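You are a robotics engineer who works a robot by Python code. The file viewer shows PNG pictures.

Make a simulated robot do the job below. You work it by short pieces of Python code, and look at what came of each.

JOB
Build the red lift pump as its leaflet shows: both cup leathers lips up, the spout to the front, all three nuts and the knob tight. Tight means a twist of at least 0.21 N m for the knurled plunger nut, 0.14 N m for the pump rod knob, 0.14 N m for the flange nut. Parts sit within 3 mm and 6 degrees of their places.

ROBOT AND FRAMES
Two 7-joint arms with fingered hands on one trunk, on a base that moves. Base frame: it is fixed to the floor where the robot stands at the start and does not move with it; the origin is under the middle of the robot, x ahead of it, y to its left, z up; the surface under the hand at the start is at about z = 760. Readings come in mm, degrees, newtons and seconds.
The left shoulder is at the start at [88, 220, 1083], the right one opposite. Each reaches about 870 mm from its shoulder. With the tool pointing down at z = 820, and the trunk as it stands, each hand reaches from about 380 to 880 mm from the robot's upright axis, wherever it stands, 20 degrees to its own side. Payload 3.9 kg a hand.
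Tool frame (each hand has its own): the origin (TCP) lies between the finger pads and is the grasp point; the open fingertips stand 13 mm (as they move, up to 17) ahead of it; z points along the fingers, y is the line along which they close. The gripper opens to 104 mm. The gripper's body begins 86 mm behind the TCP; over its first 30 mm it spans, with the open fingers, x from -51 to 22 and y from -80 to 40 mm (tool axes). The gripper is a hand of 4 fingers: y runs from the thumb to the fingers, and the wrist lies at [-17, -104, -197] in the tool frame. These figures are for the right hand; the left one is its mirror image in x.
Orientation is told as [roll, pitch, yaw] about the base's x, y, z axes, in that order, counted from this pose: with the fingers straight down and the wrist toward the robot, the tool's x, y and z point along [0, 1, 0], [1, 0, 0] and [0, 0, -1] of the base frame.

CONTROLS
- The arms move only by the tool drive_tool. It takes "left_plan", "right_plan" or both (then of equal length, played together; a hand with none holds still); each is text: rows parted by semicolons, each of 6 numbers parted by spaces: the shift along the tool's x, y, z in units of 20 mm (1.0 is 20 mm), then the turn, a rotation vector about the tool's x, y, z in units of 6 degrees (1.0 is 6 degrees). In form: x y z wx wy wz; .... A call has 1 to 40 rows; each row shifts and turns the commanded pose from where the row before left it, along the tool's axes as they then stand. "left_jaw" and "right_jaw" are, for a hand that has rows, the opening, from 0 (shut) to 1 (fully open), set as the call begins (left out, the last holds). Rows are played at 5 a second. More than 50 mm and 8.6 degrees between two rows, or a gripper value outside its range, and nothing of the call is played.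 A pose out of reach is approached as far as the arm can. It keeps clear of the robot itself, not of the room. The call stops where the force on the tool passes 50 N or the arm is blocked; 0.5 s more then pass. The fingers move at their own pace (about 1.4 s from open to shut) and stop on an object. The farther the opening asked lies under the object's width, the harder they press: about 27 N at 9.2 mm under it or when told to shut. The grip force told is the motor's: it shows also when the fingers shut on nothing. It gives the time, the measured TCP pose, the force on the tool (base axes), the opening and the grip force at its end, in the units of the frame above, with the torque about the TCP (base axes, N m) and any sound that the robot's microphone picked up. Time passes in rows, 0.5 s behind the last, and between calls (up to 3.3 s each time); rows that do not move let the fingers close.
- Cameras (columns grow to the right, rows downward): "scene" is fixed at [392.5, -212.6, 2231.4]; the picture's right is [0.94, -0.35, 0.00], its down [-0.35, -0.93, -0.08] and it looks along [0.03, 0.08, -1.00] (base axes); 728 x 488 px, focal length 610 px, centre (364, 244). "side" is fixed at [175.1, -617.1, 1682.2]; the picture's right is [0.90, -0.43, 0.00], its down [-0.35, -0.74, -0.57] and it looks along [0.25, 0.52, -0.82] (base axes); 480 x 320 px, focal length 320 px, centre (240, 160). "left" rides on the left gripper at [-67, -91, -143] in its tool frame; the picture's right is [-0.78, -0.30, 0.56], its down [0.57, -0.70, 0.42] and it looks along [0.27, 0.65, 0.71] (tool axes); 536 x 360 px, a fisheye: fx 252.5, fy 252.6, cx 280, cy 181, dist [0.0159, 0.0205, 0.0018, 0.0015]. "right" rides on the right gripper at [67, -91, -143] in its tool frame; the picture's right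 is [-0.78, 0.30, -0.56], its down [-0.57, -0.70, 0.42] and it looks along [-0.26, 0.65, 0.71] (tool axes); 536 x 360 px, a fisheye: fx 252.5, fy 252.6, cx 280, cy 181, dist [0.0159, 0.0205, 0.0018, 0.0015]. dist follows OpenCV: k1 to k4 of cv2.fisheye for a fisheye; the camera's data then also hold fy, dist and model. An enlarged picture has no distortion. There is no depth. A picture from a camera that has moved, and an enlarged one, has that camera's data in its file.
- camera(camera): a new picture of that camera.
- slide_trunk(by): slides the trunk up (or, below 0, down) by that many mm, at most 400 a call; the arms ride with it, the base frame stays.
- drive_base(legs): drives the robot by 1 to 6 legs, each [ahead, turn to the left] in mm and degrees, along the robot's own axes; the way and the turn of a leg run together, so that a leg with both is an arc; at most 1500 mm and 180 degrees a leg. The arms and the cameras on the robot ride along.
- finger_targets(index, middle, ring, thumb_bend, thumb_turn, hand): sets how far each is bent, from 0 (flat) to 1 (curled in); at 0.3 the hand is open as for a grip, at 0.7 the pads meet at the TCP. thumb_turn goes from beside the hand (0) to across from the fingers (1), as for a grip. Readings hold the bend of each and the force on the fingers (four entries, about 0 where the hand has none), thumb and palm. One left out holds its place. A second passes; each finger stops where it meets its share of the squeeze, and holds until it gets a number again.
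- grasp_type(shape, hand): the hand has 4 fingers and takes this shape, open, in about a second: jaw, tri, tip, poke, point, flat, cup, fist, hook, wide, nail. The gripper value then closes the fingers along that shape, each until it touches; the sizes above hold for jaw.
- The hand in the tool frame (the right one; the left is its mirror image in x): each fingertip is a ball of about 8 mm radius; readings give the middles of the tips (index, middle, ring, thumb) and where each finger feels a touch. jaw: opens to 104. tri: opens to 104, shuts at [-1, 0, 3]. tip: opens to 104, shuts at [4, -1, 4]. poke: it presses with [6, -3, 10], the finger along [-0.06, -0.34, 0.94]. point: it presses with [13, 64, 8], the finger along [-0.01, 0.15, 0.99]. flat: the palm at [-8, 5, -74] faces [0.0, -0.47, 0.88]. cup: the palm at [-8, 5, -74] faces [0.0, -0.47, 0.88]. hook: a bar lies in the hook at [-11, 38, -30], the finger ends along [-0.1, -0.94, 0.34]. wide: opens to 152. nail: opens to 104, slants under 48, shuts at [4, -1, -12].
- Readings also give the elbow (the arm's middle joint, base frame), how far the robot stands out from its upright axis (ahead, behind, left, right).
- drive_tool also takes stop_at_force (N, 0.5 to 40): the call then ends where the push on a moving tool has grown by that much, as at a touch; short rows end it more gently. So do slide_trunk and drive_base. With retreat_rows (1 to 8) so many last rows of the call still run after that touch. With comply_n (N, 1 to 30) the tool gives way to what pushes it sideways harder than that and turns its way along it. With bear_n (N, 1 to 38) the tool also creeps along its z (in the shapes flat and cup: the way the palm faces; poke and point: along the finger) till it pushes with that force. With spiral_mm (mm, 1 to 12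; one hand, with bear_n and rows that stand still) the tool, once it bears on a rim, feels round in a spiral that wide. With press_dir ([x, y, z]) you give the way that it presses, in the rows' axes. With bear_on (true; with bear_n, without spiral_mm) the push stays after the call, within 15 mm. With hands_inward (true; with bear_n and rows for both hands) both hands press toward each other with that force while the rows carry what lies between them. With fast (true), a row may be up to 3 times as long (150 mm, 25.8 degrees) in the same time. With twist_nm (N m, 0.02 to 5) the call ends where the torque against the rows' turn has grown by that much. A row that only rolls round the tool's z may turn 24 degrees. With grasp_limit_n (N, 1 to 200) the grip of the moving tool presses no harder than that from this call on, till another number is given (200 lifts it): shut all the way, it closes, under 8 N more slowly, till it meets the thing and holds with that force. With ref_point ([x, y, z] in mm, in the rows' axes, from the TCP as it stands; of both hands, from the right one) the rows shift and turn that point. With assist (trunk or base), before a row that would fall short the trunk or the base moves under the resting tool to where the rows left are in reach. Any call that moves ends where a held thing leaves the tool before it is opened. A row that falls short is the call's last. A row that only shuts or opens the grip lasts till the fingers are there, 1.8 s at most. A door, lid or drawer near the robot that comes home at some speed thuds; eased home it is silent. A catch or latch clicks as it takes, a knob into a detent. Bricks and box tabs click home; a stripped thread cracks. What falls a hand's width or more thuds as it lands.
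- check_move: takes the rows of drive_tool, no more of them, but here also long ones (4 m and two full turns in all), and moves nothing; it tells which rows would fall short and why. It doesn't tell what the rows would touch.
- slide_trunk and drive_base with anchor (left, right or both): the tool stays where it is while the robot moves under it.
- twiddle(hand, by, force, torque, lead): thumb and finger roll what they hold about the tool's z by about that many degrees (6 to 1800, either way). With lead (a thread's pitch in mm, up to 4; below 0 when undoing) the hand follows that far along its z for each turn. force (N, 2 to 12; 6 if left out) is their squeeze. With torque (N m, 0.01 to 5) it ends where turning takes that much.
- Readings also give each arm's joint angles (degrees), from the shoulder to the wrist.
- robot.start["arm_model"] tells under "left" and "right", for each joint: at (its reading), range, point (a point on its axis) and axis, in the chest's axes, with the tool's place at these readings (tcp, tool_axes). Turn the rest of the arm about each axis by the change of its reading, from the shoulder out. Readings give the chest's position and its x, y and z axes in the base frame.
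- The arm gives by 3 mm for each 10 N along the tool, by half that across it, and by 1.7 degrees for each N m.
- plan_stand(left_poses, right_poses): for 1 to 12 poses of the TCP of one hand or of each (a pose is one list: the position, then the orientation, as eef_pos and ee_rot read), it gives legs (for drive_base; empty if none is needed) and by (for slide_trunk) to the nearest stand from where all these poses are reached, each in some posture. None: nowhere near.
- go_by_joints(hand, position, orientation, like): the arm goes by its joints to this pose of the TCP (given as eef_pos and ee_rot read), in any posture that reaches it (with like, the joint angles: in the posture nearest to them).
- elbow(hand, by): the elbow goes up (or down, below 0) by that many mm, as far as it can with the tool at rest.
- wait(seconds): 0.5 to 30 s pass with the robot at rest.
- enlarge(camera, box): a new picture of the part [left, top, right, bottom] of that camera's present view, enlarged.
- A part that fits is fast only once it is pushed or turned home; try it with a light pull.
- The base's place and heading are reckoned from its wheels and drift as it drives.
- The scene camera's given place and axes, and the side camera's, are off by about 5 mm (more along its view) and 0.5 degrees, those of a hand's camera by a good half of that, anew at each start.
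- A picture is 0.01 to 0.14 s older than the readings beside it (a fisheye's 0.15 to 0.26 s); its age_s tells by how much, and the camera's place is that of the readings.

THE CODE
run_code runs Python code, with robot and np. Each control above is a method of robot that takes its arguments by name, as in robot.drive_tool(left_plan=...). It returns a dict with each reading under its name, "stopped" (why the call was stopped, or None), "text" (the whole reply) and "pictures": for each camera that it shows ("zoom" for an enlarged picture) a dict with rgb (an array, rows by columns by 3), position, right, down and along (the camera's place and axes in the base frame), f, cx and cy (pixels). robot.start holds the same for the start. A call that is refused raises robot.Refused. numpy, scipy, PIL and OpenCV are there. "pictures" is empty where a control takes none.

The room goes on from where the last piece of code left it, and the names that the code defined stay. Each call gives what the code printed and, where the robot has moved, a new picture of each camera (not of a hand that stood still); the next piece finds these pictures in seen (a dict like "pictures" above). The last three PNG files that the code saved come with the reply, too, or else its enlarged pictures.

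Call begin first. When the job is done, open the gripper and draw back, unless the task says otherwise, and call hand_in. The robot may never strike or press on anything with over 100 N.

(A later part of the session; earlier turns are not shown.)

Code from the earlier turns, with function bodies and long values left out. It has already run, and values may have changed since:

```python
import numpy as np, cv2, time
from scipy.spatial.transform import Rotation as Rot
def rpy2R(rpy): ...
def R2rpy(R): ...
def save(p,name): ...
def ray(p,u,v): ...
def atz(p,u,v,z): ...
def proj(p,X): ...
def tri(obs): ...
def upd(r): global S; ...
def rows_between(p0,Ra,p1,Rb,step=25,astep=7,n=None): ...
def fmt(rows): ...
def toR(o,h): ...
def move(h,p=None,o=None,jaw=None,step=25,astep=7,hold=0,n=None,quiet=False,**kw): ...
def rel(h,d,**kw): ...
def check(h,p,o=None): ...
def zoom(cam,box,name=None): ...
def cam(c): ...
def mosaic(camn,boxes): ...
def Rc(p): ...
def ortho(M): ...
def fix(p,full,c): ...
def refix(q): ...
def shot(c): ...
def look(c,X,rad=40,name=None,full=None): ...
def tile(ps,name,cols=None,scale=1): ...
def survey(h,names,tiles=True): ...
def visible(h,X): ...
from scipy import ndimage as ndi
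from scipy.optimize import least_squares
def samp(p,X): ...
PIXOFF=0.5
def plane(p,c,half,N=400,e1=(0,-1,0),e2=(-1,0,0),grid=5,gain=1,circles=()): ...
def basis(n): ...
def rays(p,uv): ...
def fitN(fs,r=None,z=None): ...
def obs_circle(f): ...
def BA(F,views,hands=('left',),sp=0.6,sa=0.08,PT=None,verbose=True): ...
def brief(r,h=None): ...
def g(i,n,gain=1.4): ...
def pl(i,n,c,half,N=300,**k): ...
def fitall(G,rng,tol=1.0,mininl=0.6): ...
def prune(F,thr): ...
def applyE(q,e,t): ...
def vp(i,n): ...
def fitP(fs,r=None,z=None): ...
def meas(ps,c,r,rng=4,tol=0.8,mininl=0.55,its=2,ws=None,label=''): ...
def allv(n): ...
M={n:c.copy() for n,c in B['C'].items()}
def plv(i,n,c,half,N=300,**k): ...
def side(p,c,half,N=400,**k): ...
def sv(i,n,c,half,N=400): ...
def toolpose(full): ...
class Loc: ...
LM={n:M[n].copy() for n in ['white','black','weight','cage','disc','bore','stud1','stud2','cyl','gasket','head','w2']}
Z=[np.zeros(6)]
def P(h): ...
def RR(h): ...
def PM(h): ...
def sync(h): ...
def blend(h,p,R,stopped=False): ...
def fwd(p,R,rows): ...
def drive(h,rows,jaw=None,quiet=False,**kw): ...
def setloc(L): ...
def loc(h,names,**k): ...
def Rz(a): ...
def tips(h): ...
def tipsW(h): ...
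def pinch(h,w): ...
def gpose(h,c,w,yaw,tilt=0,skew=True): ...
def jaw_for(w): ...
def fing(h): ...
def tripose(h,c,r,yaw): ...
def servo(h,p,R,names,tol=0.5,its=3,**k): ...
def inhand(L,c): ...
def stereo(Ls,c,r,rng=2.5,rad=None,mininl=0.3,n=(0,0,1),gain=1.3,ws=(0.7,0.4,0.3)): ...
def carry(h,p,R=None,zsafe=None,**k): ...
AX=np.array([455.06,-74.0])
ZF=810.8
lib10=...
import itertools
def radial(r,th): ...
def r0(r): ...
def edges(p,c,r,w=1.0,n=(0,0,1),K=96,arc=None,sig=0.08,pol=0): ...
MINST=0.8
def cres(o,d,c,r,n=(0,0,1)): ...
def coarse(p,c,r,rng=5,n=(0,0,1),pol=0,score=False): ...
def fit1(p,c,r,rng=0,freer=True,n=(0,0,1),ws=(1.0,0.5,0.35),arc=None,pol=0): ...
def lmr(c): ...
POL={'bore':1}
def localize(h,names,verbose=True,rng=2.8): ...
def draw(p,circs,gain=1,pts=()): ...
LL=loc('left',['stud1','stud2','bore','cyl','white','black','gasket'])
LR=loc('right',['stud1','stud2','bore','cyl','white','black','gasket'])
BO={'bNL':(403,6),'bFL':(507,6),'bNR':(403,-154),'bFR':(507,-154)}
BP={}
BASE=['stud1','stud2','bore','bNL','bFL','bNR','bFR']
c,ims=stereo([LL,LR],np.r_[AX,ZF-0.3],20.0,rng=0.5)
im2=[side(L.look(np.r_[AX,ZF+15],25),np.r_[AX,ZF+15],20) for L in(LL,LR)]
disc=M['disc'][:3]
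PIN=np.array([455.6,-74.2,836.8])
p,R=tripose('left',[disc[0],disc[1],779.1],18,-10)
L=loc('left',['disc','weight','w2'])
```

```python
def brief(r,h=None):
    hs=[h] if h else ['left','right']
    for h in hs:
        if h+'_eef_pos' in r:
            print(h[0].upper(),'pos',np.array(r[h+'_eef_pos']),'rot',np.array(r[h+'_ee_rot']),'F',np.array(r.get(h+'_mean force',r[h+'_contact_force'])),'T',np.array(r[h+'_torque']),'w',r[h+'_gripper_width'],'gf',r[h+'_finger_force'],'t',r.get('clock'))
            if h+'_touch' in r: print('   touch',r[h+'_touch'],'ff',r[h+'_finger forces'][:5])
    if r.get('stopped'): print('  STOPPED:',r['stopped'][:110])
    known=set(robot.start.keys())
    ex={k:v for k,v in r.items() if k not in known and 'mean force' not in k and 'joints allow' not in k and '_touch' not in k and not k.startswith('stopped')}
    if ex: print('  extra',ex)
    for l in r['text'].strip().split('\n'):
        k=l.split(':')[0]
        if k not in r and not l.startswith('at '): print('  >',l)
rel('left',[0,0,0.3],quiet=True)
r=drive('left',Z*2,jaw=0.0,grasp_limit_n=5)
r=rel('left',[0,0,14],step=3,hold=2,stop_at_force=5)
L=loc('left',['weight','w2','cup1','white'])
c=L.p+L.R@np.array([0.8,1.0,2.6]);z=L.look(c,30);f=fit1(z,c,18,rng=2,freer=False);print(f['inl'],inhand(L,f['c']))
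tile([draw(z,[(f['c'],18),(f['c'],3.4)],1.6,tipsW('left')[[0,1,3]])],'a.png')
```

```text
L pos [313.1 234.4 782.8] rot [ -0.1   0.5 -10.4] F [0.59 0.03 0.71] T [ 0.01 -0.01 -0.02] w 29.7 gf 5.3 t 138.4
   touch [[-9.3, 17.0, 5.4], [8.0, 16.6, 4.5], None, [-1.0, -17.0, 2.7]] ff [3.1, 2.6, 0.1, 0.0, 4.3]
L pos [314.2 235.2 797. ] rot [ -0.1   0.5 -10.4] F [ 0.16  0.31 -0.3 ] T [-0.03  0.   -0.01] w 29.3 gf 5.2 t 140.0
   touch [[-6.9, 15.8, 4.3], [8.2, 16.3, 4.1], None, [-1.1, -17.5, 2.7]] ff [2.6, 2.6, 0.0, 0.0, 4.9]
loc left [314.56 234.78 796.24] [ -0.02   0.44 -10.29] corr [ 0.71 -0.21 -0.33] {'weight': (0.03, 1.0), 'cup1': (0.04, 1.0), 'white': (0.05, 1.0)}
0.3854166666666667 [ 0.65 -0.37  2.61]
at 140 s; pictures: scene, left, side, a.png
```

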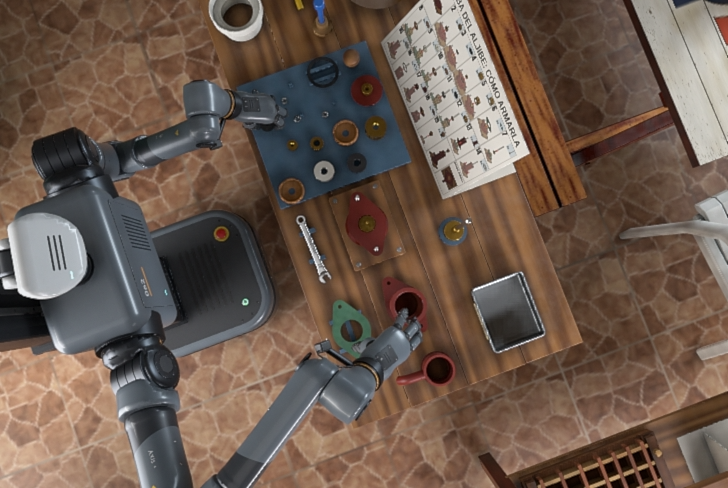

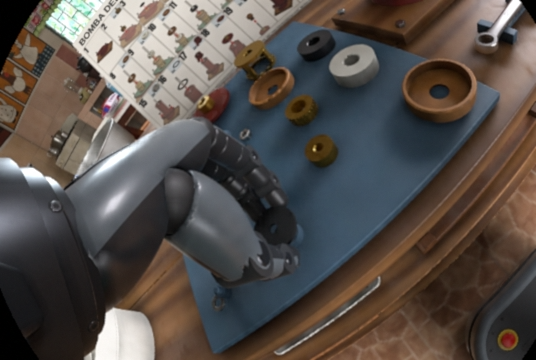

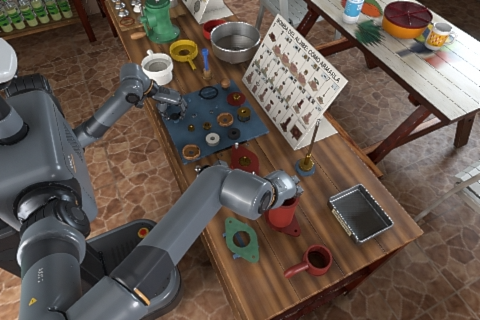

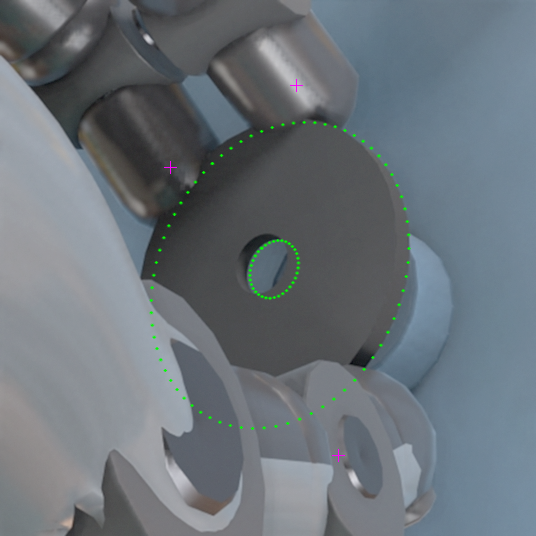

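```python
ih=np.array([1.2,0.3,2.2]);R=rpy2R([0,0,-20])
carry('left',np.r_[PIN[:2],844.5]-R@ih,R,zsafe=880)
LL=loc('left',BASE);LR=loc('right',BASE)
c,ims=stereo([LL,LR],LL.p+LL.R@ih,3.4,rng=2,rad=24,ws=(0.4,0.3));print(inhand(LL,c))
tile([draw(L.look(c,24),[(c,3.4),(c,18),(PIN,2)],1.7) for L in(LL,LR)],'a.png')
```

```text
L pos [455.1 -74.6 845.9] rot [  0.1   0.2 -20.3] F [-0.3 -0.5 -0.3] T [0.01 0.04 0.04] w 28.7 gf 4.8 t 145.9
   touch [[-7.2, 16.4, 3.4], [8.0, 16.4, 4.1], None, [-1.2, -16.6, 3.2]] ff [3.1, 1.6, 0.0, 0.2, 4.6]
loc left [456.06 -74.7  846.86] [  0.1    0.26 -20.26] corr [-0.02 -0.1   1.  ] {'stud1': (0.07, 0.9), 'stud2': (0.06, 1.0), 'bore': (0.04, 0.5), 'bNL': (0.06, 0.5), 'bNR': (0.08, 0.8), 'bFR': (0.08, 0.7)}
loc right [ 399.21 -310.46  998.15] [9.89 0.08 9.87] corr [ 0.08 -0.5   0.23] {'stud2': (0.07, 0.9), 'bore': (0.06, 0.7), 'bNL': (0.09, 0.7), 'bFL': (0.08, 0.8), 'bNR': (0.2, 0.6), 'bFR': (0.17, 0.5)}
  singles [(array([457.49, -73.65, 844.66]), 0.56), (array([457.04, -73.65, 844.66]), 0.51)]
  stereo [457.01 -73.87 845.1 ] rms 0.16
[1.11 0.61 1.76]
at 146 s; pictures: scene, left, side, a.png
```

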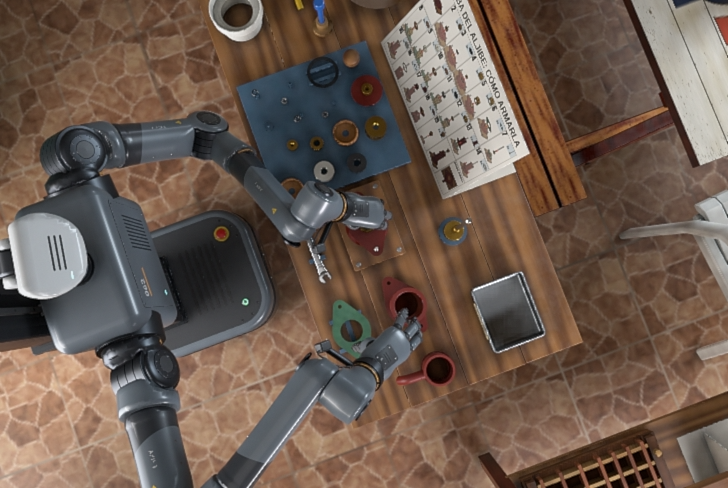

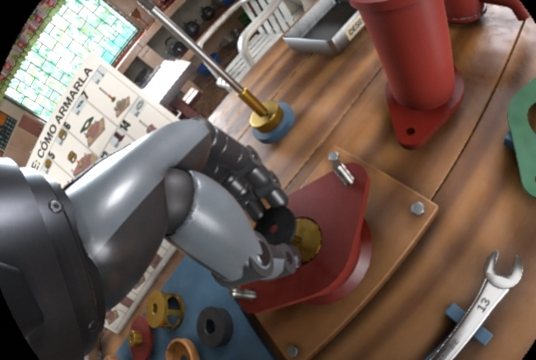

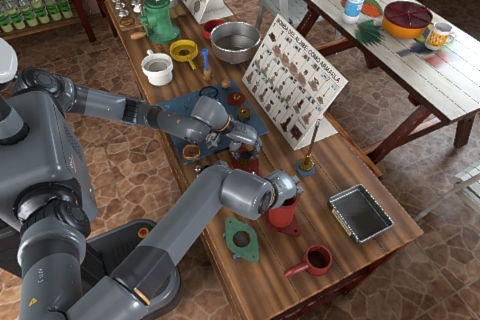

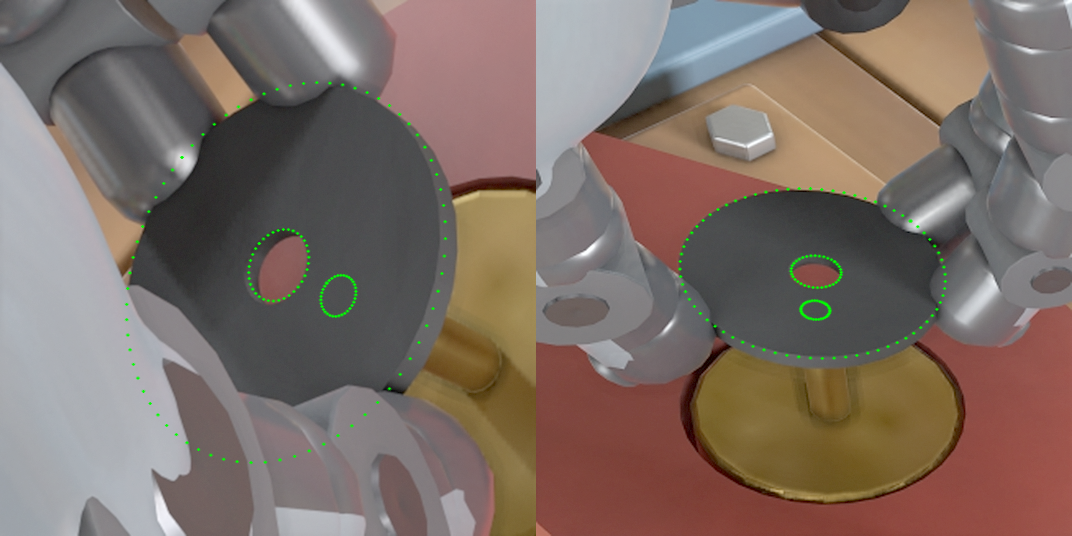

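```python
def align(h,ih,r,target,LO,names,tol=0.35,its=3,**k):
    """servo the held circle's centre to target; LO = the observing hand's localisation"""
    for i in range(its+1):
        L=loc(h,names,verbose=False)
        c,ims=stereo([L]+([LO] if LO else []),L.p+L.R@ih,r,**k);ih=inhand(L,c);e=np.array(target)-c
        print(' align err',e,'ih',ih,L.n)
        if np.linalg.norm(e[:2])<tol and abs(e[2])<1.2 or i==its: break
        rel(h,e,step=6,hold=2,quiet=True)
    return L,c,ih,ims
rel('left',[-1.4,-0.3,-3],hold=2,quiet=True)
LL,c,ih,ims=align('left',inhand(LL,c),3.4,np.r_[PIN[:2],842],LR,['stud1','stud2','bNR','bore'],rng=1,rad=24,ws=(0.4,0.3))
r=rel('left',[0,0,-9],step=1,stop_at_force=2.5,hold=1)
LL=loc('left',['stud1','stud2','bNR'])
tile([draw(L.look(np.r_[PIN[:2],830],24),[],1.7) for L in(LL,LR)],'a.png')
```

```text
singles [(array([455.89, -73.57, 841.94]), 0.49), (array([455.79, -73.75, 841.94]), 0.51)]
  stereo [456.01 -73.55 841.7 ] rms 0.09
 align err [-0.41 -0.65  0.3 ] ih [1.3  0.74 2.  ] ['stud1', 'stud2', 'bNR', 'bore']
  singles [(array([454.94, -74.23, 841.52]), 0.49), (array([454.61, -73.86, 841.52]), 0.53)]
  stereo [454.18 -74.48 842.43] rms 0.07
 align err [ 1.42  0.28 -0.43] ih [0.91 0.27 1.09] ['stud1', 'stud2', 'bNR', 'bore']
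  singles [(array([455.6 , -73.91, 843.04]), 0.59), (array([455.6 , -74.46, 843.04]), 0.53)]
  stereo [456.14 -73.85 842.21] rms 0.13
 align err [-0.54 -0.35 -0.21] ih [1.23 0.67 1.92] ['stud1', 'stud2', 'bNR', 'bore']
  singles [(array([455.31, -74.7 , 841.86]), 0.53), (array([455.05, -74.66, 841.86]), 0.49)]
  stereo [454.99 -74.83 842.2 ] rms 0.10
 align err [ 0.61  0.63 -0.2 ] ih [1.11 0.58 1.58] ['stud1', 'stud2', 'bNR', 'bore']
L pos [453.2 -74.8 835.6] rot [  0.1   0.2 -20.2] F [ 0.  -0.2 -0.2] T [ 0.    0.01 -0.03] w 29.1 gf 4.0 t 151.2
   touch [[-6.5, 16.1, 3.5], [7.4, 17.0, -1.3], None, [0.2, -16.8, 2.1]] ff [2.6, 0.3, 0.1, 0.0, 2.6]
loc left [453.39 -75.54 835.09] [  0.1    0.18 -20.27] corr [-0.45  1.52 -0.2 ] {'stud1': (0.05, 0.8), 'stud2': (0.05, 0.9), 'bNR': (0.06, 0.7)}
at 151 s; pictures: scene, left, side, a.png
```

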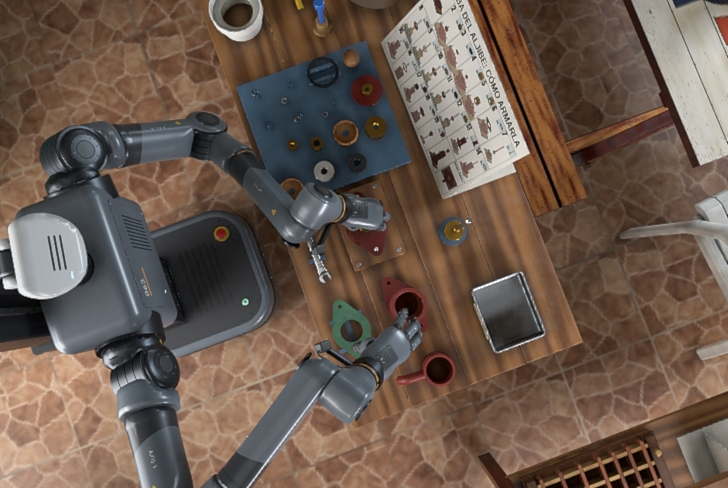

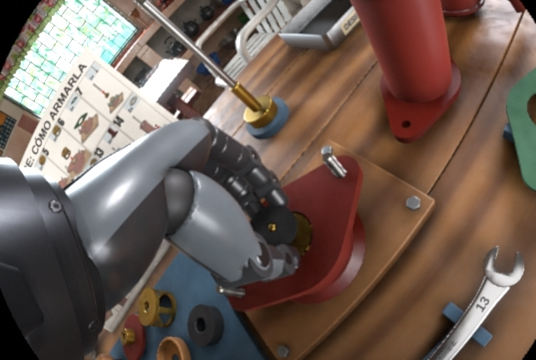

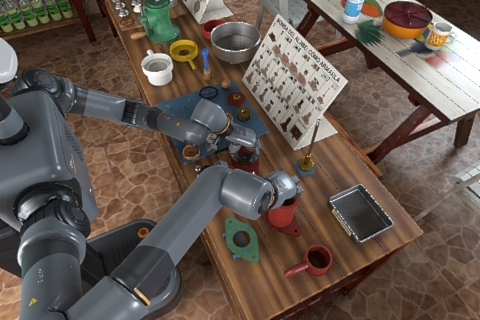

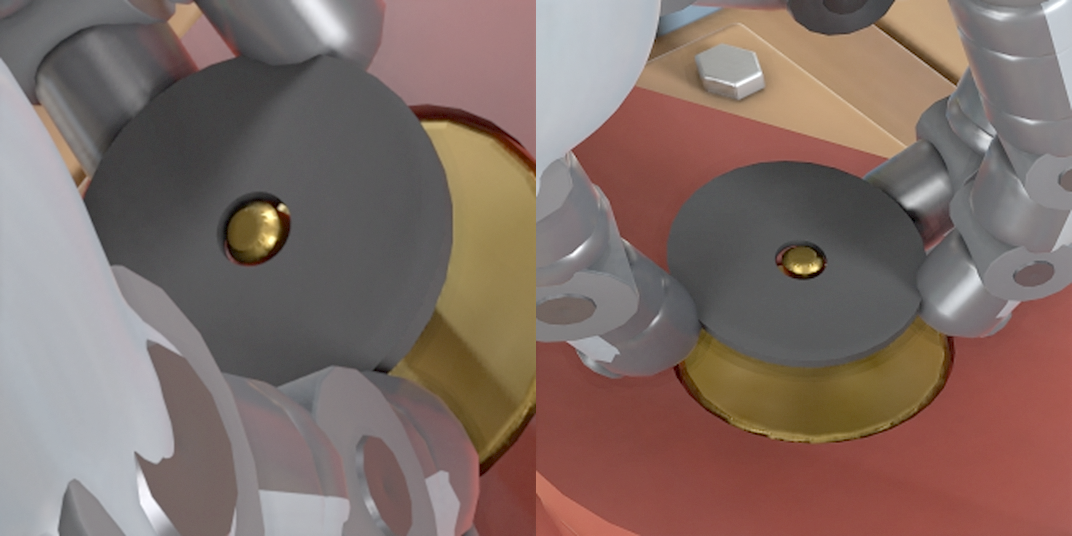

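```python
r=rel('left',[1.1,0.7,-1],step=1,hold=2)
LL=loc('left',['stud1','stud2','bNR'])
ims=[draw(L.look(np.r_[PIN[:2],830],24),[],1.7) for L in(LL,LR)]
r=rel('left',[0,0,-4],step=1,hold=2)
LL=loc('left',['stud1','stud2','bNR'])
tile(ims+[draw(L.look(np.r_[PIN[:2],830],24),[],1.7) for L in(LL,LR)],'a.png',2,0.8)
```

```text
L pos [454.3 -75.3 834.2] rot [  0.1   0.2 -20.4] F [-0.44 -0.34 -0.01] T [0.01 0.01 0.01] w 26.6 gf 3.5 t 152.2
   touch [[-6.2, 16.2, 4.3], [8.6, 16.8, -0.5], None, [0.1, -17.1, 3.3]] ff [2.4, 0.5, 0.1, 0.0, 2.6]
loc left [455.04 -75.26 833.75] [  0.07   0.12 -20.31] corr [ 1.2   0.48 -0.58] {'stud1': (0.06, 1.0), 'stud2': (0.06, 0.9), 'bNR': (0.06, 0.7)}
L pos [454.9 -75.9 830.8] rot [  0.1   0.1 -20.2] F [-0.05  0.56  0.58] T [-0.02 -0.01  0.  ] w 27.2 gf 3.4 t 153.6
   touch [[-7.7, 15.1, 4.6], [6.6, 16.6, -0.7], None, [-0.7, -17.2, 2.1]] ff [2.2, 0.3, 0.0, 0.0, 2.6]
loc left [455.33 -75.39 829.7 ] [  0.1    0.15 -20.27] corr [ 0.65 -0.38 -0.01] {'stud1': (0.05, 1.0), 'stud2': (0.05, 0.9), 'bNR': (0.07, 0.8)}
at 154 s; pictures: scene, left, side, a.png
```

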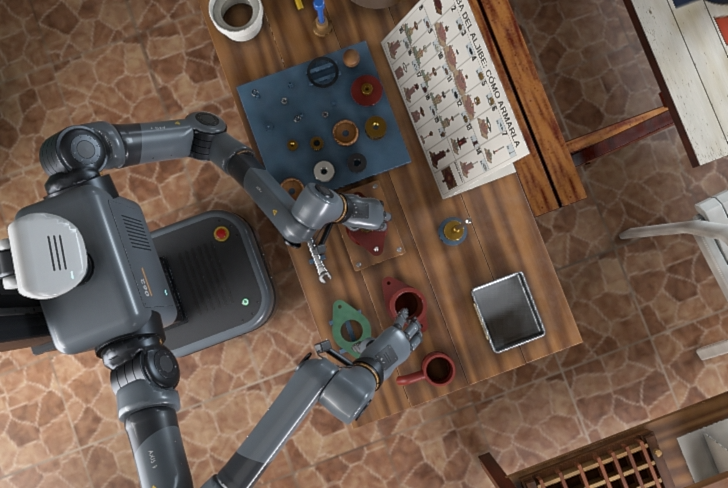

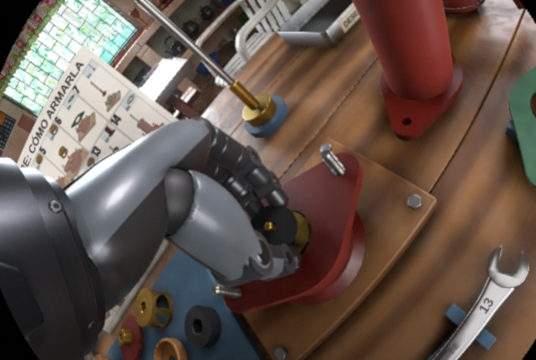

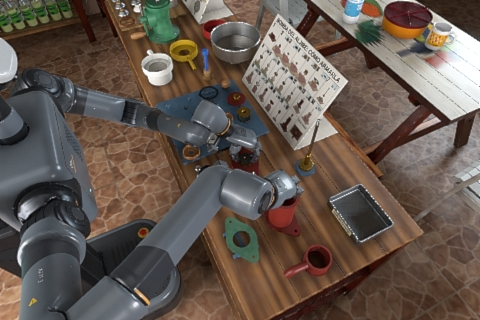

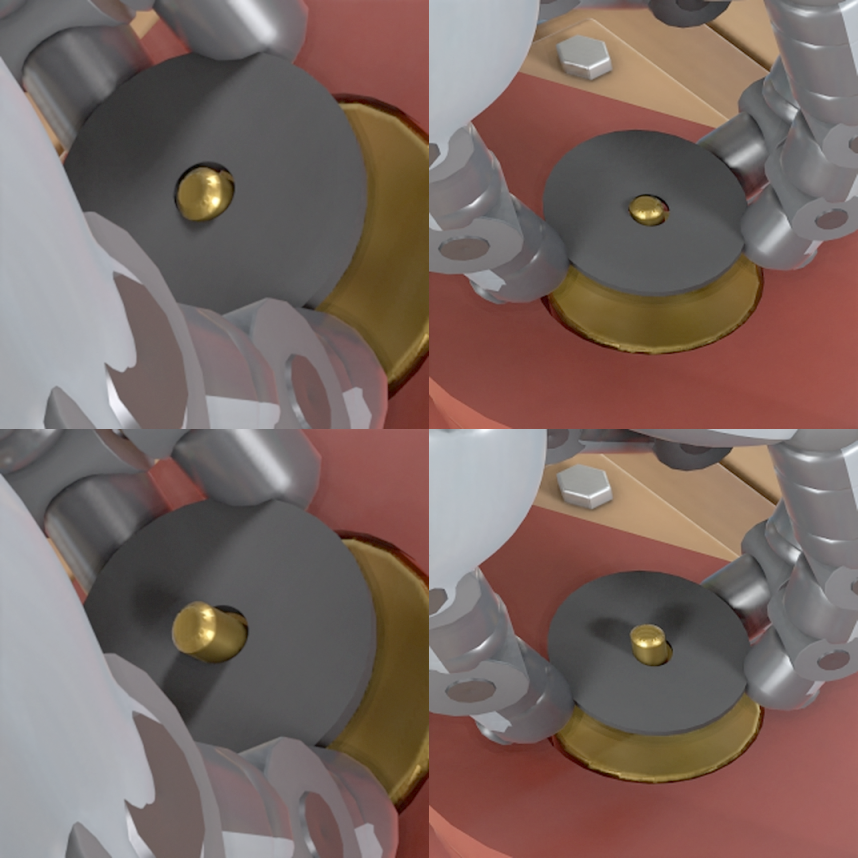

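```python
r=rel('left',[-0.2,0.3,-4],step=1,hold=1)
r=drive('left',Z*2,jaw=0.48)
r=rel('left',[0,0,45],step=10,hold=1)
LL=loc('left',BASE)
c,ims=stereo([LL,LR],np.r_[PIN[:2],ZF+3],18,rng=1,gain=1.6)
tile(ims,'a.png')
```

```text
L pos [454.6 -74.7 825.7] rot [  0.1   0.2 -20.3] F [ 1.  -0.4  0.3] T [ 0.01 -0.02 -0.01] w 27.2 gf 3.7 t 154.9
   touch [[-7.2, 15.8, 4.0], [6.7, 17.1, -0.5], None, [0.4, -17.1, 2.3]] ff [2.6, 0.3, 0.0, 0.0, 2.7]
L pos [454.5 -74.7 825.8] rot [  0.1   0.2 -20.3] F [ 0.05 -0.26  0.04] T [0.   0.01 0.02] w 49.7 gf 0.1 t 156.5
L pos [454.  -76.4 870.6] rot [  0.1   0.2 -20.3] F [ 1.4  0.2 -0.3] T [ 0.01  0.01 -0.02] w 49.9 gf 0.1 t 157.9
loc left [453.74 -75.22 868.84] [  0.08   0.19 -20.26] corr [ 0.28  0.52 -1.9 ] {'stud1': (0.11, 0.9), 'stud2': (0.07, 1.0), 'bore': (0.18, 0.5), 'bNL': (0.13, 0.7), 'bNR': (0.06, 0.6), 'bFR': (0.1, 0.6)}
  singles [(array([455.35, -74.5 , 813.8 ]), 0.62), (array([455.42, -74.88, 813.8 ]), 0.73)]
  stereo [455.77 -74.41 813.1 ] rms 0.06
at 158 s; pictures: scene, left, side, a.png
```

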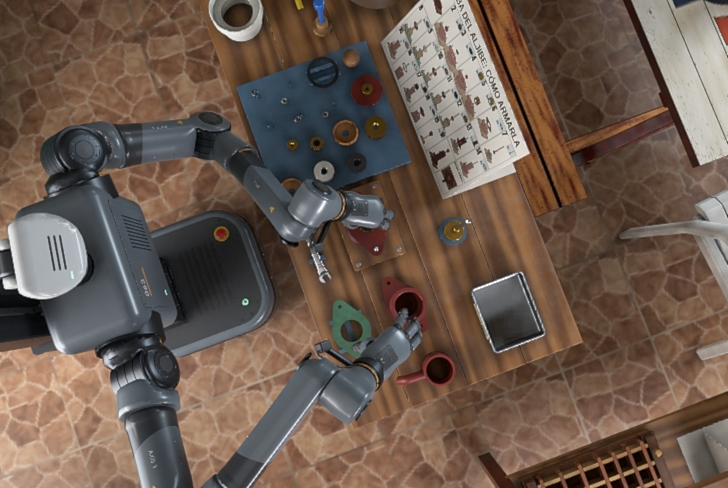

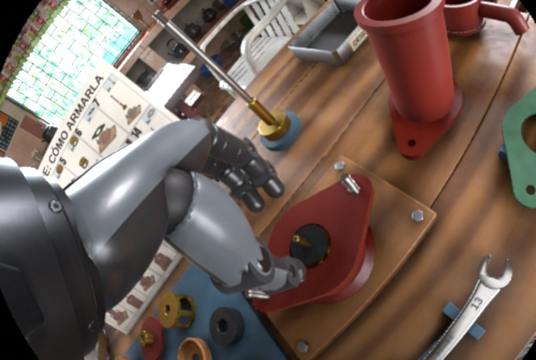

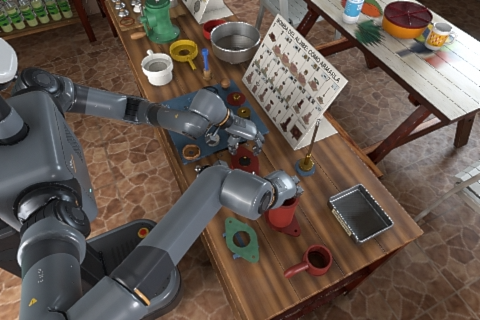

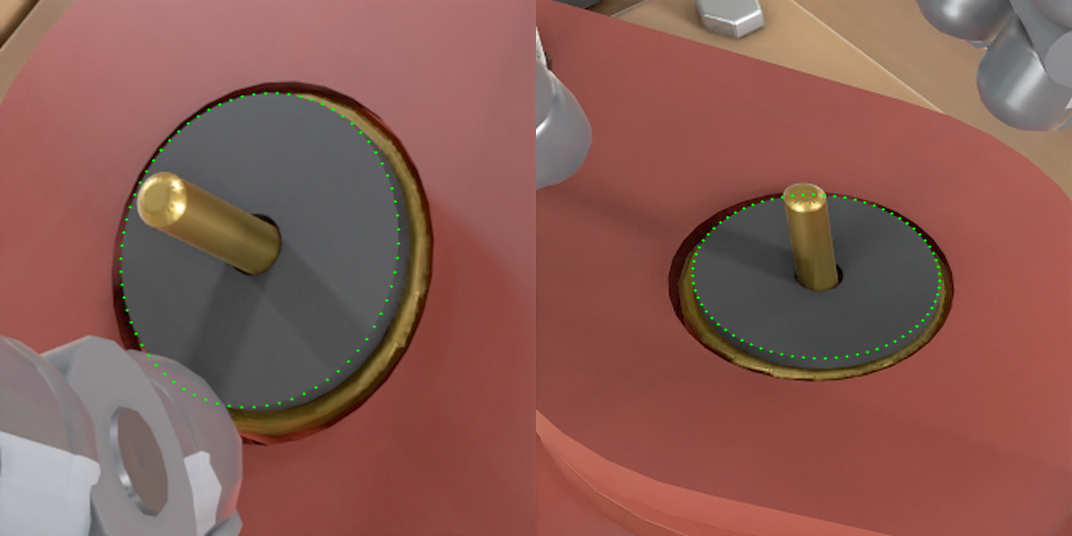

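```python
del LM['disc']
def align(h,ih,r,target,LO,names,tol=0.45,its=3,gain=0.7,**k):
    for i in range(its+1):
        L=loc(h,names,verbose=False)
        c,ims=stereo([L]+([LO] if LO else []),L.p+L.R@ih,r,**k);ih=inhand(L,c);e=np.array(target)-c
        print(' align err',e,'ih',ih,L.n)
        if np.linalg.norm(e[:2])<tol and abs(e[2])<1.5 or i==its: break
        d=e.copy();m=np.linalg.norm(e[:2]);d[:2]*=max(0.5,(m-0.35)/m)
        rel(h,d,step=6,hold=2,quiet=True)
    return L,c,ih,ims
wt=M['weight'][:3]
p,R=tripose('left',[wt[0],wt[1],779.1],13,-20)
carry('left',p+[0,0,25],R,zsafe=880,jaw=0.4)
L=servo('left',p+[0,0,25],R,['white','weight','cup1'],its=1)
r=move('left',p+[0,0,2],R,step=8,stop_at_force=4,hold=1)
L=servo('left',p+[0,0,1.5],R,['white','weight','cup1'],tol=0.7)
r=move('left',p-[0,0,2],R,step=1,stop_at_force=2.5,hold=1)
rel('left',[0,0,0.3],quiet=True)
r=drive('left',Z*2,jaw=0.0,grasp_limit_n=7)
r=rel('left',[0,0,14],step=4,hold=2)
L=loc('left',['cup1','white','black'])
c=L.p+L.R@np.array([0.8,1.0,2.0]);z=L.look(c,24);f=fit1(z,c,4.56,rng=2,freer=False);print(f['inl'],inhand(L,f['c']))
tile([draw(z,[(f['c'],13),(f['c'],4.56)],1.4,tipsW('left')[[0,1,3]])],'a.png')
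```

```text
L pos [352.2 172.  806.1] rot [  0.    0.  -19.8] F [ 0.4  0.4 -0.3] T [-0.02 -0.01 -0.01] w 41.7 gf 0.1 t 162.7
  servo err [-0.48  0.72  0.21] ['white', 'weight', 'cup1']
  servo err [-0.73  0.66  2.92] ['white', 'weight', 'cup1']
L pos [351.3 171.4 786.1] rot [  0.    0.  -20.4] F [ 0.6  0.2 -0.4] T [-0.02  0.    0.  ] w 41.7 gf 0.1 t 164.4
  servo err [ 0.6   0.25 -2.68] ['white', 'weight', 'cup1']
  servo err [ 0.31 -0.22  0.09] ['white', 'weight', 'cup1']
L pos [352.1 173.  784.4] rot [  0.   -0.1 -19.8] F [0.3 0.3 1.4] T [ 0.05 -0.04  0.02] w 41.6 gf 0.0 t 166.3
   touch [None, [9.9, 47.5, 0.3], None, None] ff [0.0, 0.9, 0.0, 0.0, 0.0]
  STOPPED: stopped in row 4 (left hand): the force on the tool changed by as much as was asked; the commanded pose now li
L pos [352.5 171.4 781.8] rot [  0.    0.  -19.8] F [-0.01 -0.12  0.14] T [-0.01  0.04 -0.01] w 17.2 gf 6.9 t 168.5
   touch [[-5.4, 10.1, 3.4], [9.5, 10.5, 5.1], None, [1.8, -14.0, 4.5]] ff [3.1, 3.7, 0.0, 0.0, 6.8]
L pos [353.6 171.8 797.4] rot [  0.    0.  -19.8] F [-0.12  0.16 -0.53] T [ 0.    0.02 -0.01] w 16.9 gf 6.6 t 169.9
   touch [[-5.7, 10.2, 3.9], [9.3, 10.0, 3.2], None, [1.4, -12.8, 3.2]] ff [2.9, 3.7, 0.0, 0.0, 6.2]
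loc left [352.97 171.39 797.36] [  0.11  -0.02 -19.79] corr [ 0.53 -0.89 -0.83] {'cup1': (0.05, 1.0), 'white': (0.05, 0.7), 'black': (0.06, 0.6)}
0.8125 [ 1.85 -0.17  2.  ]
at 170 s; pictures: scene, left, side, a.png
```

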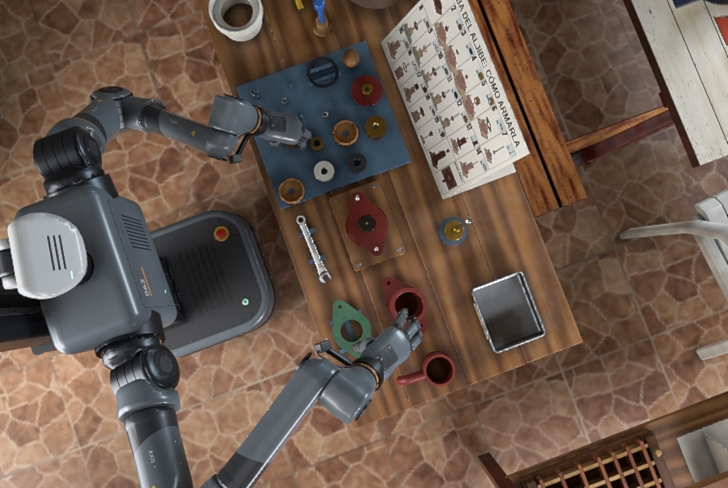

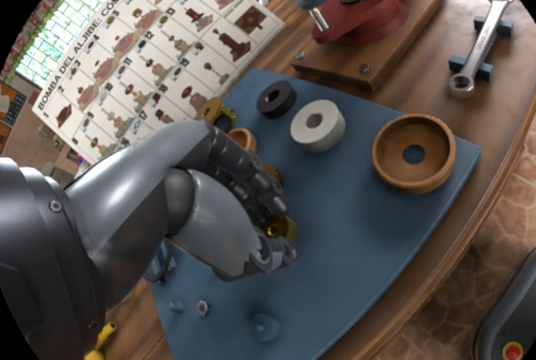

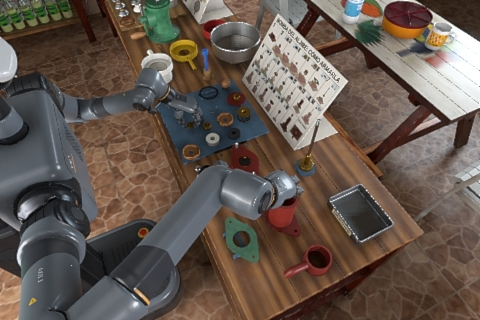

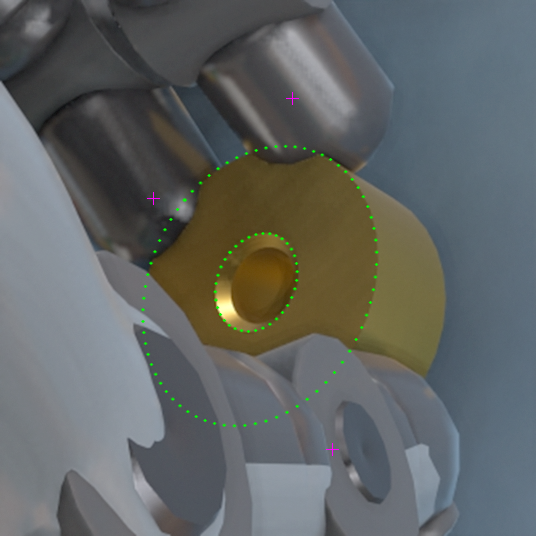

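```python
del LM['weight']
ih=np.array([1.8,-0.2,2.0]);R=rpy2R([0,0,-20])
carry('left',np.r_[PIN[:2],836.8+12+9]-R@ih,R,zsafe=885)
LR=loc('right',BASE)
def probe():
    L=localize('left',['stud1','stud2','bNR','bNL'],verbose=False);c=L.p+L.R@ih
    z=LR.look(c,20);f=fit1(z,np.r_[c[:2],857.8],4.56,rng=2.5,freer=False,ws=(0.4,0.3))
    print('   loc',L.p,'read',PM('left'),'rightcam',f['c'][:2],round(f['inl'],2),len(L.n))
probe();probe()
for d in [(0,0,0),(0.01,0,0),(0.01,0,0),(0.5,0,0),(0.5,0,0),(-1,0,0),(0,0.5,0),(0,-0.5,0),(0,0,-2),(0,0,2)]:
    drive('left',[np.r_[RR('left').T@np.array(d)/20,0,0,0]]+Z*2,quiet=True);print(d);probe()
tile([np.zeros((10,10,3))],'a.png')
```

```text
L pos [455.8 -77.4 861.1] rot [ -0.4  -0.3 -19.8] F [-0.8 -0.8 -0.4] T [ 0.01  0.01 -0.01] w 17.1 gf 6.8 t 174.9
   touch [[-5.9, 9.9, 3.9], [8.3, 9.6, 4.1], None, [1.9, -12.8, 2.7]] ff [3.0, 3.7, 0.0, 0.0, 6.1]
loc right [ 399.27 -310.26  998.19] [9.88 0.09 9.86] corr [ 0.12 -0.12  0.27] {'stud2': (0.06, 0.9), 'bore': (0.09, 0.9), 'bNL': (0.07, 0.6), 'bFL': (0.07, 0.8), 'bNR': (0.11, 0.6), 'bFR': (0.17, 0.5)}
   loc [456.61 -76.1  859.54] read [455.8 -77.4 861.1] rightcam [456.8  -74.52] 0.79 4
   loc [456.61 -76.09 859.55] read [455.8 -77.4 861.1] rightcam [456.81 -74.52] 0.8 4
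(0, 0, 0)
   loc [456.41 -76.37 859.54] read [455.7 -77.3 861.3] rightcam [457.25 -74.28] 0.68 4
(0.01, 0, 0)
   loc [456.42 -76.38 859.65] read [455.8 -77.3 861.3] rightcam [457.29 -74.22] 0.7 4
(0.01, 0, 0)
   loc [456.41 -76.35 859.66] read [455.8 -77.3 861.3] rightcam [456.94 -74.31] 0.61 4
(0.5, 0, 0)
   loc [456.97 -75.51 860.15] read [457.2 -75.9 860.4] rightcam [457.11 -73.37] 0.68 4
(0.5, 0, 0)
   loc [457.42 -75.69 859.47] read [457.9 -75.8 860.1] rightcam [457.18 -74.07] 0.68 4
(-1, 0, 0)
   loc [457.37 -75.74 859.45] read [457.9 -75.8 860.1] rightcam [457.52 -73.69] 0.62 4
(0, 0.5, 0)
   loc [456.71 -74.67 859.19] read [456.8 -74.5 859.8] rightcam [456.67 -72.75] 0.64 4
(0, -0.5, 0)
   loc [456.47 -75.67 859.64] read [456.7 -76.1 860.3] rightcam [456.63 -73.5 ] 0.69 4
(0, 0, -2)
   loc [456.76 -75.91 856.96] read [456.  -77.2 857.8] rightcam [455.53 -75.62] 0.64 4
(0, 0, 2)
   loc [457.34 -74.91 858.63] read [456.3 -75.3 857.9] rightcam [456.8  -73.66] 0.6 4
at 182 s; pictures: scene, left, side, a.png
```

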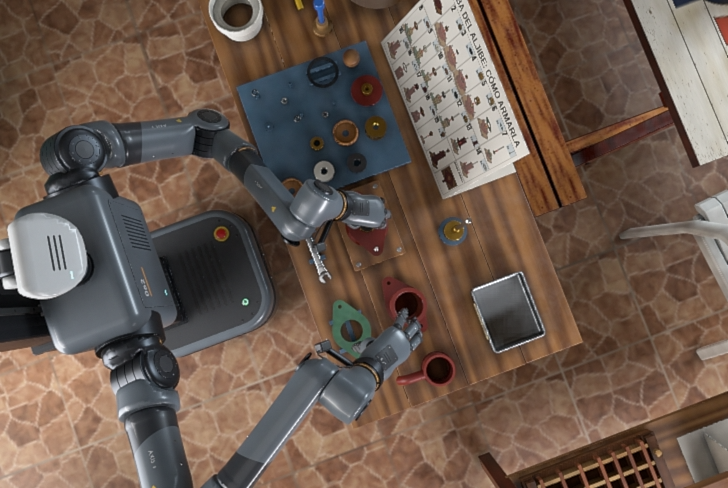

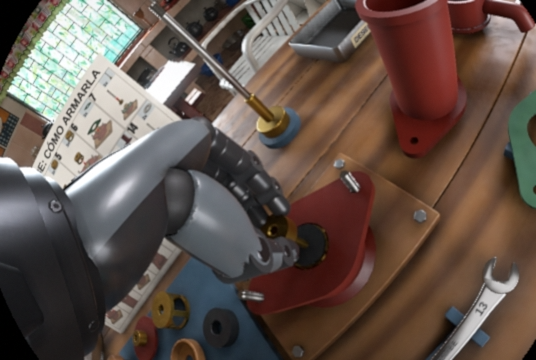

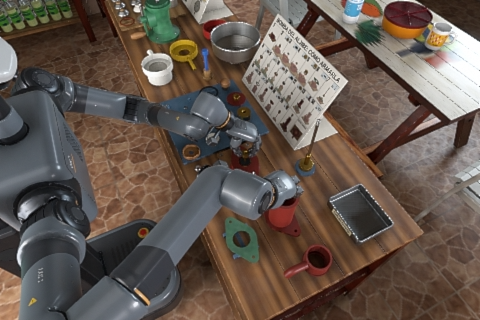

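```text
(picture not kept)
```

```python
lib11=r'''
def look(c,X,rad=40,name=None,full=None):
    full=full or shot(c)
    u,v=proj(full,X); d=np.linalg.norm(np.array(X)-full['position']); h=max(8,full['f']*rad/d)
    H,W=full['rgb'].shape[:2]
    if not(0<=u<W and 0<=v<H): return None
    h=min(h,H/2-1); u=np.clip(u,h,W-h);v=np.clip(v,h,H-h)
    z=dict(zoom(c,[u-h,v-h,u+h,v+h]));z.update(full['raw'])
    z=fix(z,full['raw'],c)
    if name: save(z,name)
    return z
def views(Ls,X,rad,circs=(),gain=1.4,name='a.png',pts=()):
    ims=[draw(z,circs,gain,pts) for z in [L.look(np.array(X,float),rad) for L in Ls] if z is not None]
    if name: tile(ims,name)
    return ims
'''
open('/workdir/lib11.py','w').write(lib11); exec(lib11)
LR=loc('right',BASE)
LL,c,ih,ims=align('left',ih,4.56,np.r_[PIN[:2],836.8+12+2],LR,['stud1','stud2','bNR','bNL'],rng=1.5,rad=22,ws=(0.4,0.3))
r=rel('left',[0,0,-9],step=1,stop_at_force=3,hold=1)
LL=loc('left',['stud1','stud2','bNR'])
ims2=views([LL,LR],np.r_[PIN[:2],835],24,name=None)
tile(ims+ims2,'a.png',2,0.8)
```

```text
loc right [ 399.1  -310.41  998.39] [9.87 0.09 9.86] corr [-0.04 -0.35  0.46] {'stud2': (0.07, 0.9), 'bore': (0.09, 0.8), 'bNL': (0.07, 0.6), 'bFL': (0.08, 0.9), 'bNR': (0.1, 0.7), 'bFR': (0.15, 0.5)}
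  singles [(array([457.51, -72.9 , 856.63]), 0.8), (array([457.44, -72.89, 856.63]), 0.66)]
  stereo [457.44 -72.93 856.69] rms 0.06
 align err [-1.84 -1.27 -5.89] ih [ 1.91 -0.57  1.94] ['stud1', 'stud2', 'bNR', 'bNL']
  singles [(array([455.09, -74.42, 851.25]), 0.72), (array([455.09, -74.41, 851.25]), 0.66)]
  stereo [455.1  -74.41 851.23] rms 0.05
 align err [ 0.5   0.21 -0.43] ih [ 1.9  -0.59  1.95] ['stud1', 'stud2', 'bNR', 'bNL']
  singles [(array([456.16, -74.1 , 851.05]), 0.74), (array([455.97, -73.98, 851.05]), 0.81)]
  stereo [455.83 -74.22 851.39] rms 0.07
 align err [-0.23  0.02 -0.59] ih [ 2.13 -0.6   1.61] ['stud1', 'stud2', 'bNR', 'bNL']
L pos [456.2 -75.5 844.7] rot [ -0.4  -0.3 -19.8] F [-0.3 -0.3  0.2] T [-0.02  0.02  0.03] w 18.2 gf 6.8 t 185.9
   touch [[-6.2, 9.1, 4.3], [8.9, 9.9, 2.9], None, [2.3, -12.5, 3.3]] ff [2.6, 4.0, 0.0, 0.1, 6.2]
loc left [455.68 -75.74 844.57] [ -0.39  -0.16 -19.81] corr [ 0.67  0.31 -1.15] {'stud1': (0.06, 0.9), 'stud2': (0.05, 1.0), 'bNR': (0.06, 0.7)}
at 186 s; pictures: scene, left, side, a.png
```

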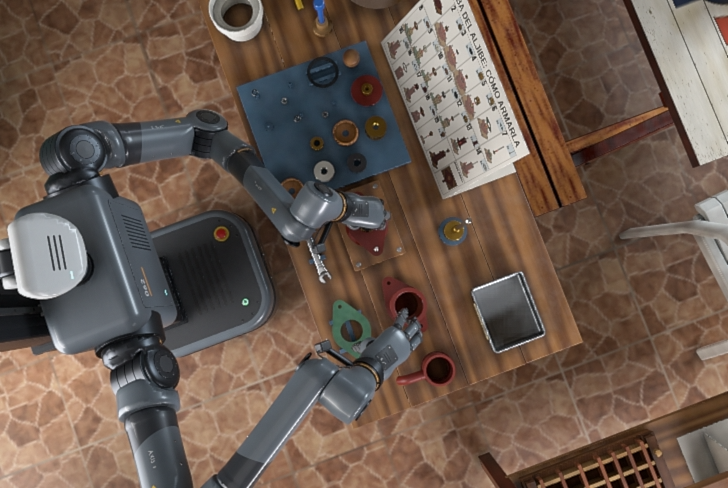

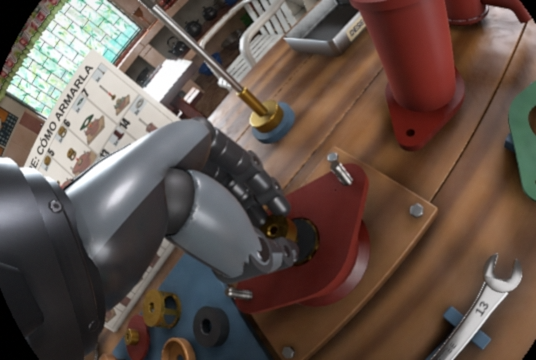

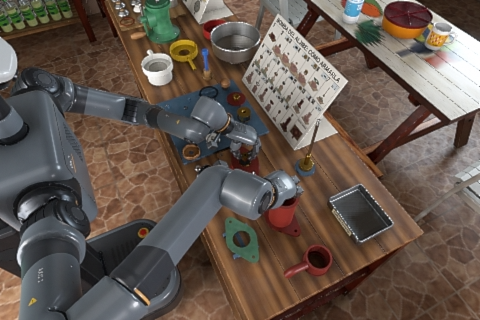

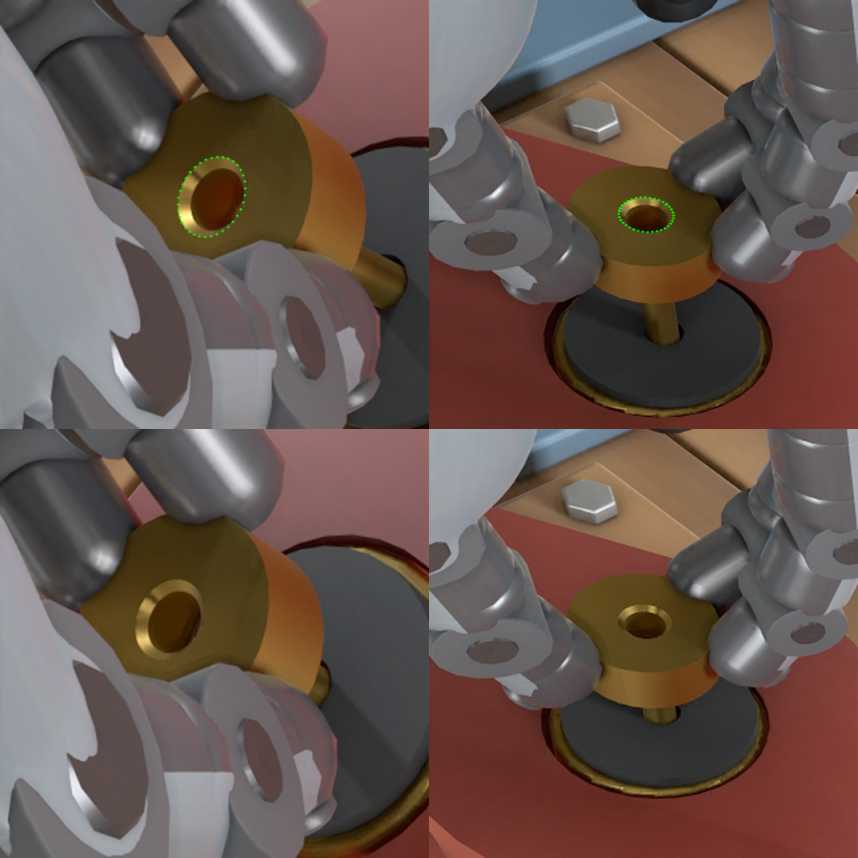

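```python
r=rel('left',[0,0,-19],step=1.5,stop_at_force=3,hold=1)
LL=loc('left',['stud1','stud2','bNR'])
if LL.p[2]<829:
    r=drive('left',Z*2,jaw=0.36)
    r=rel('left',[0,0,45],step=10,hold=1)
    LL=loc('left',BASE)
    c,ims=stereo([LL,LR],np.r_[PIN[:2],825.1],13,rng=1,rad=28);tile(ims,'a.png')
else: views([LL,LR],np.r_[PIN[:2],825],24)
```

```text
L pos [455.4 -76.4 827.1] rot [ -0.4  -0.3 -19.8] F [-0.4  0.4  0.8] T [ 0.02  0.01 -0.03] w 17.3 gf 7.0 t 189.3
   touch [[-4.5, 9.0, 4.7], [9.3, 9.5, 3.7], None, [1.9, -13.2, 2.8]] ff [2.6, 4.5, 0.0, 0.1, 6.5]
  STOPPED: stopped in row 14 (left hand): the force on the tool changed by as much as was asked; the commanded pose now l
loc left [455.8  -76.16 826.87] [ -0.32  -0.27 -19.8 ] corr [ 0.22  0.03 -1.46] {'stud1': (0.06, 1.0), 'stud2': (0.06, 0.9), 'bNR': (0.06, 0.7)}
L pos [455.6 -76.5 826.7] rot [ -0.4  -0.3 -19.8] F [-0.03  0.04  0.37] T [-0.01 -0.01  0.  ] w 38.4 gf 0.0 t 191.1
L pos [454.6 -76.3 871.9] rot [ -0.4  -0.3 -19.8] F [-0.9  0.3 -0.1] T [0.01 0.02 0.  ] w 38.4 gf 0.1 t 192.4
loc left [455.47 -76.28 869.75] [ -0.35  -0.26 -19.77] corr [-1.   -0.14 -2.48] {'stud1': (0.07, 0.9), 'stud2': (0.05, 0.9), 'bore': (0.11, 0.4), 'bNL': (0.07, 0.6), 'bNR': (0.08, 0.6), 'bFR': (0.09, 0.5)}
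  singles [(array([455.91, -73.59, 825.1 ]), 0.77), (array([455.93, -73.62, 825.1 ]), 0.88)]
  stereo [455.96 -73.58 825.01] rms 0.05
at 192 s; pictures: scene, left, side, a.png
```

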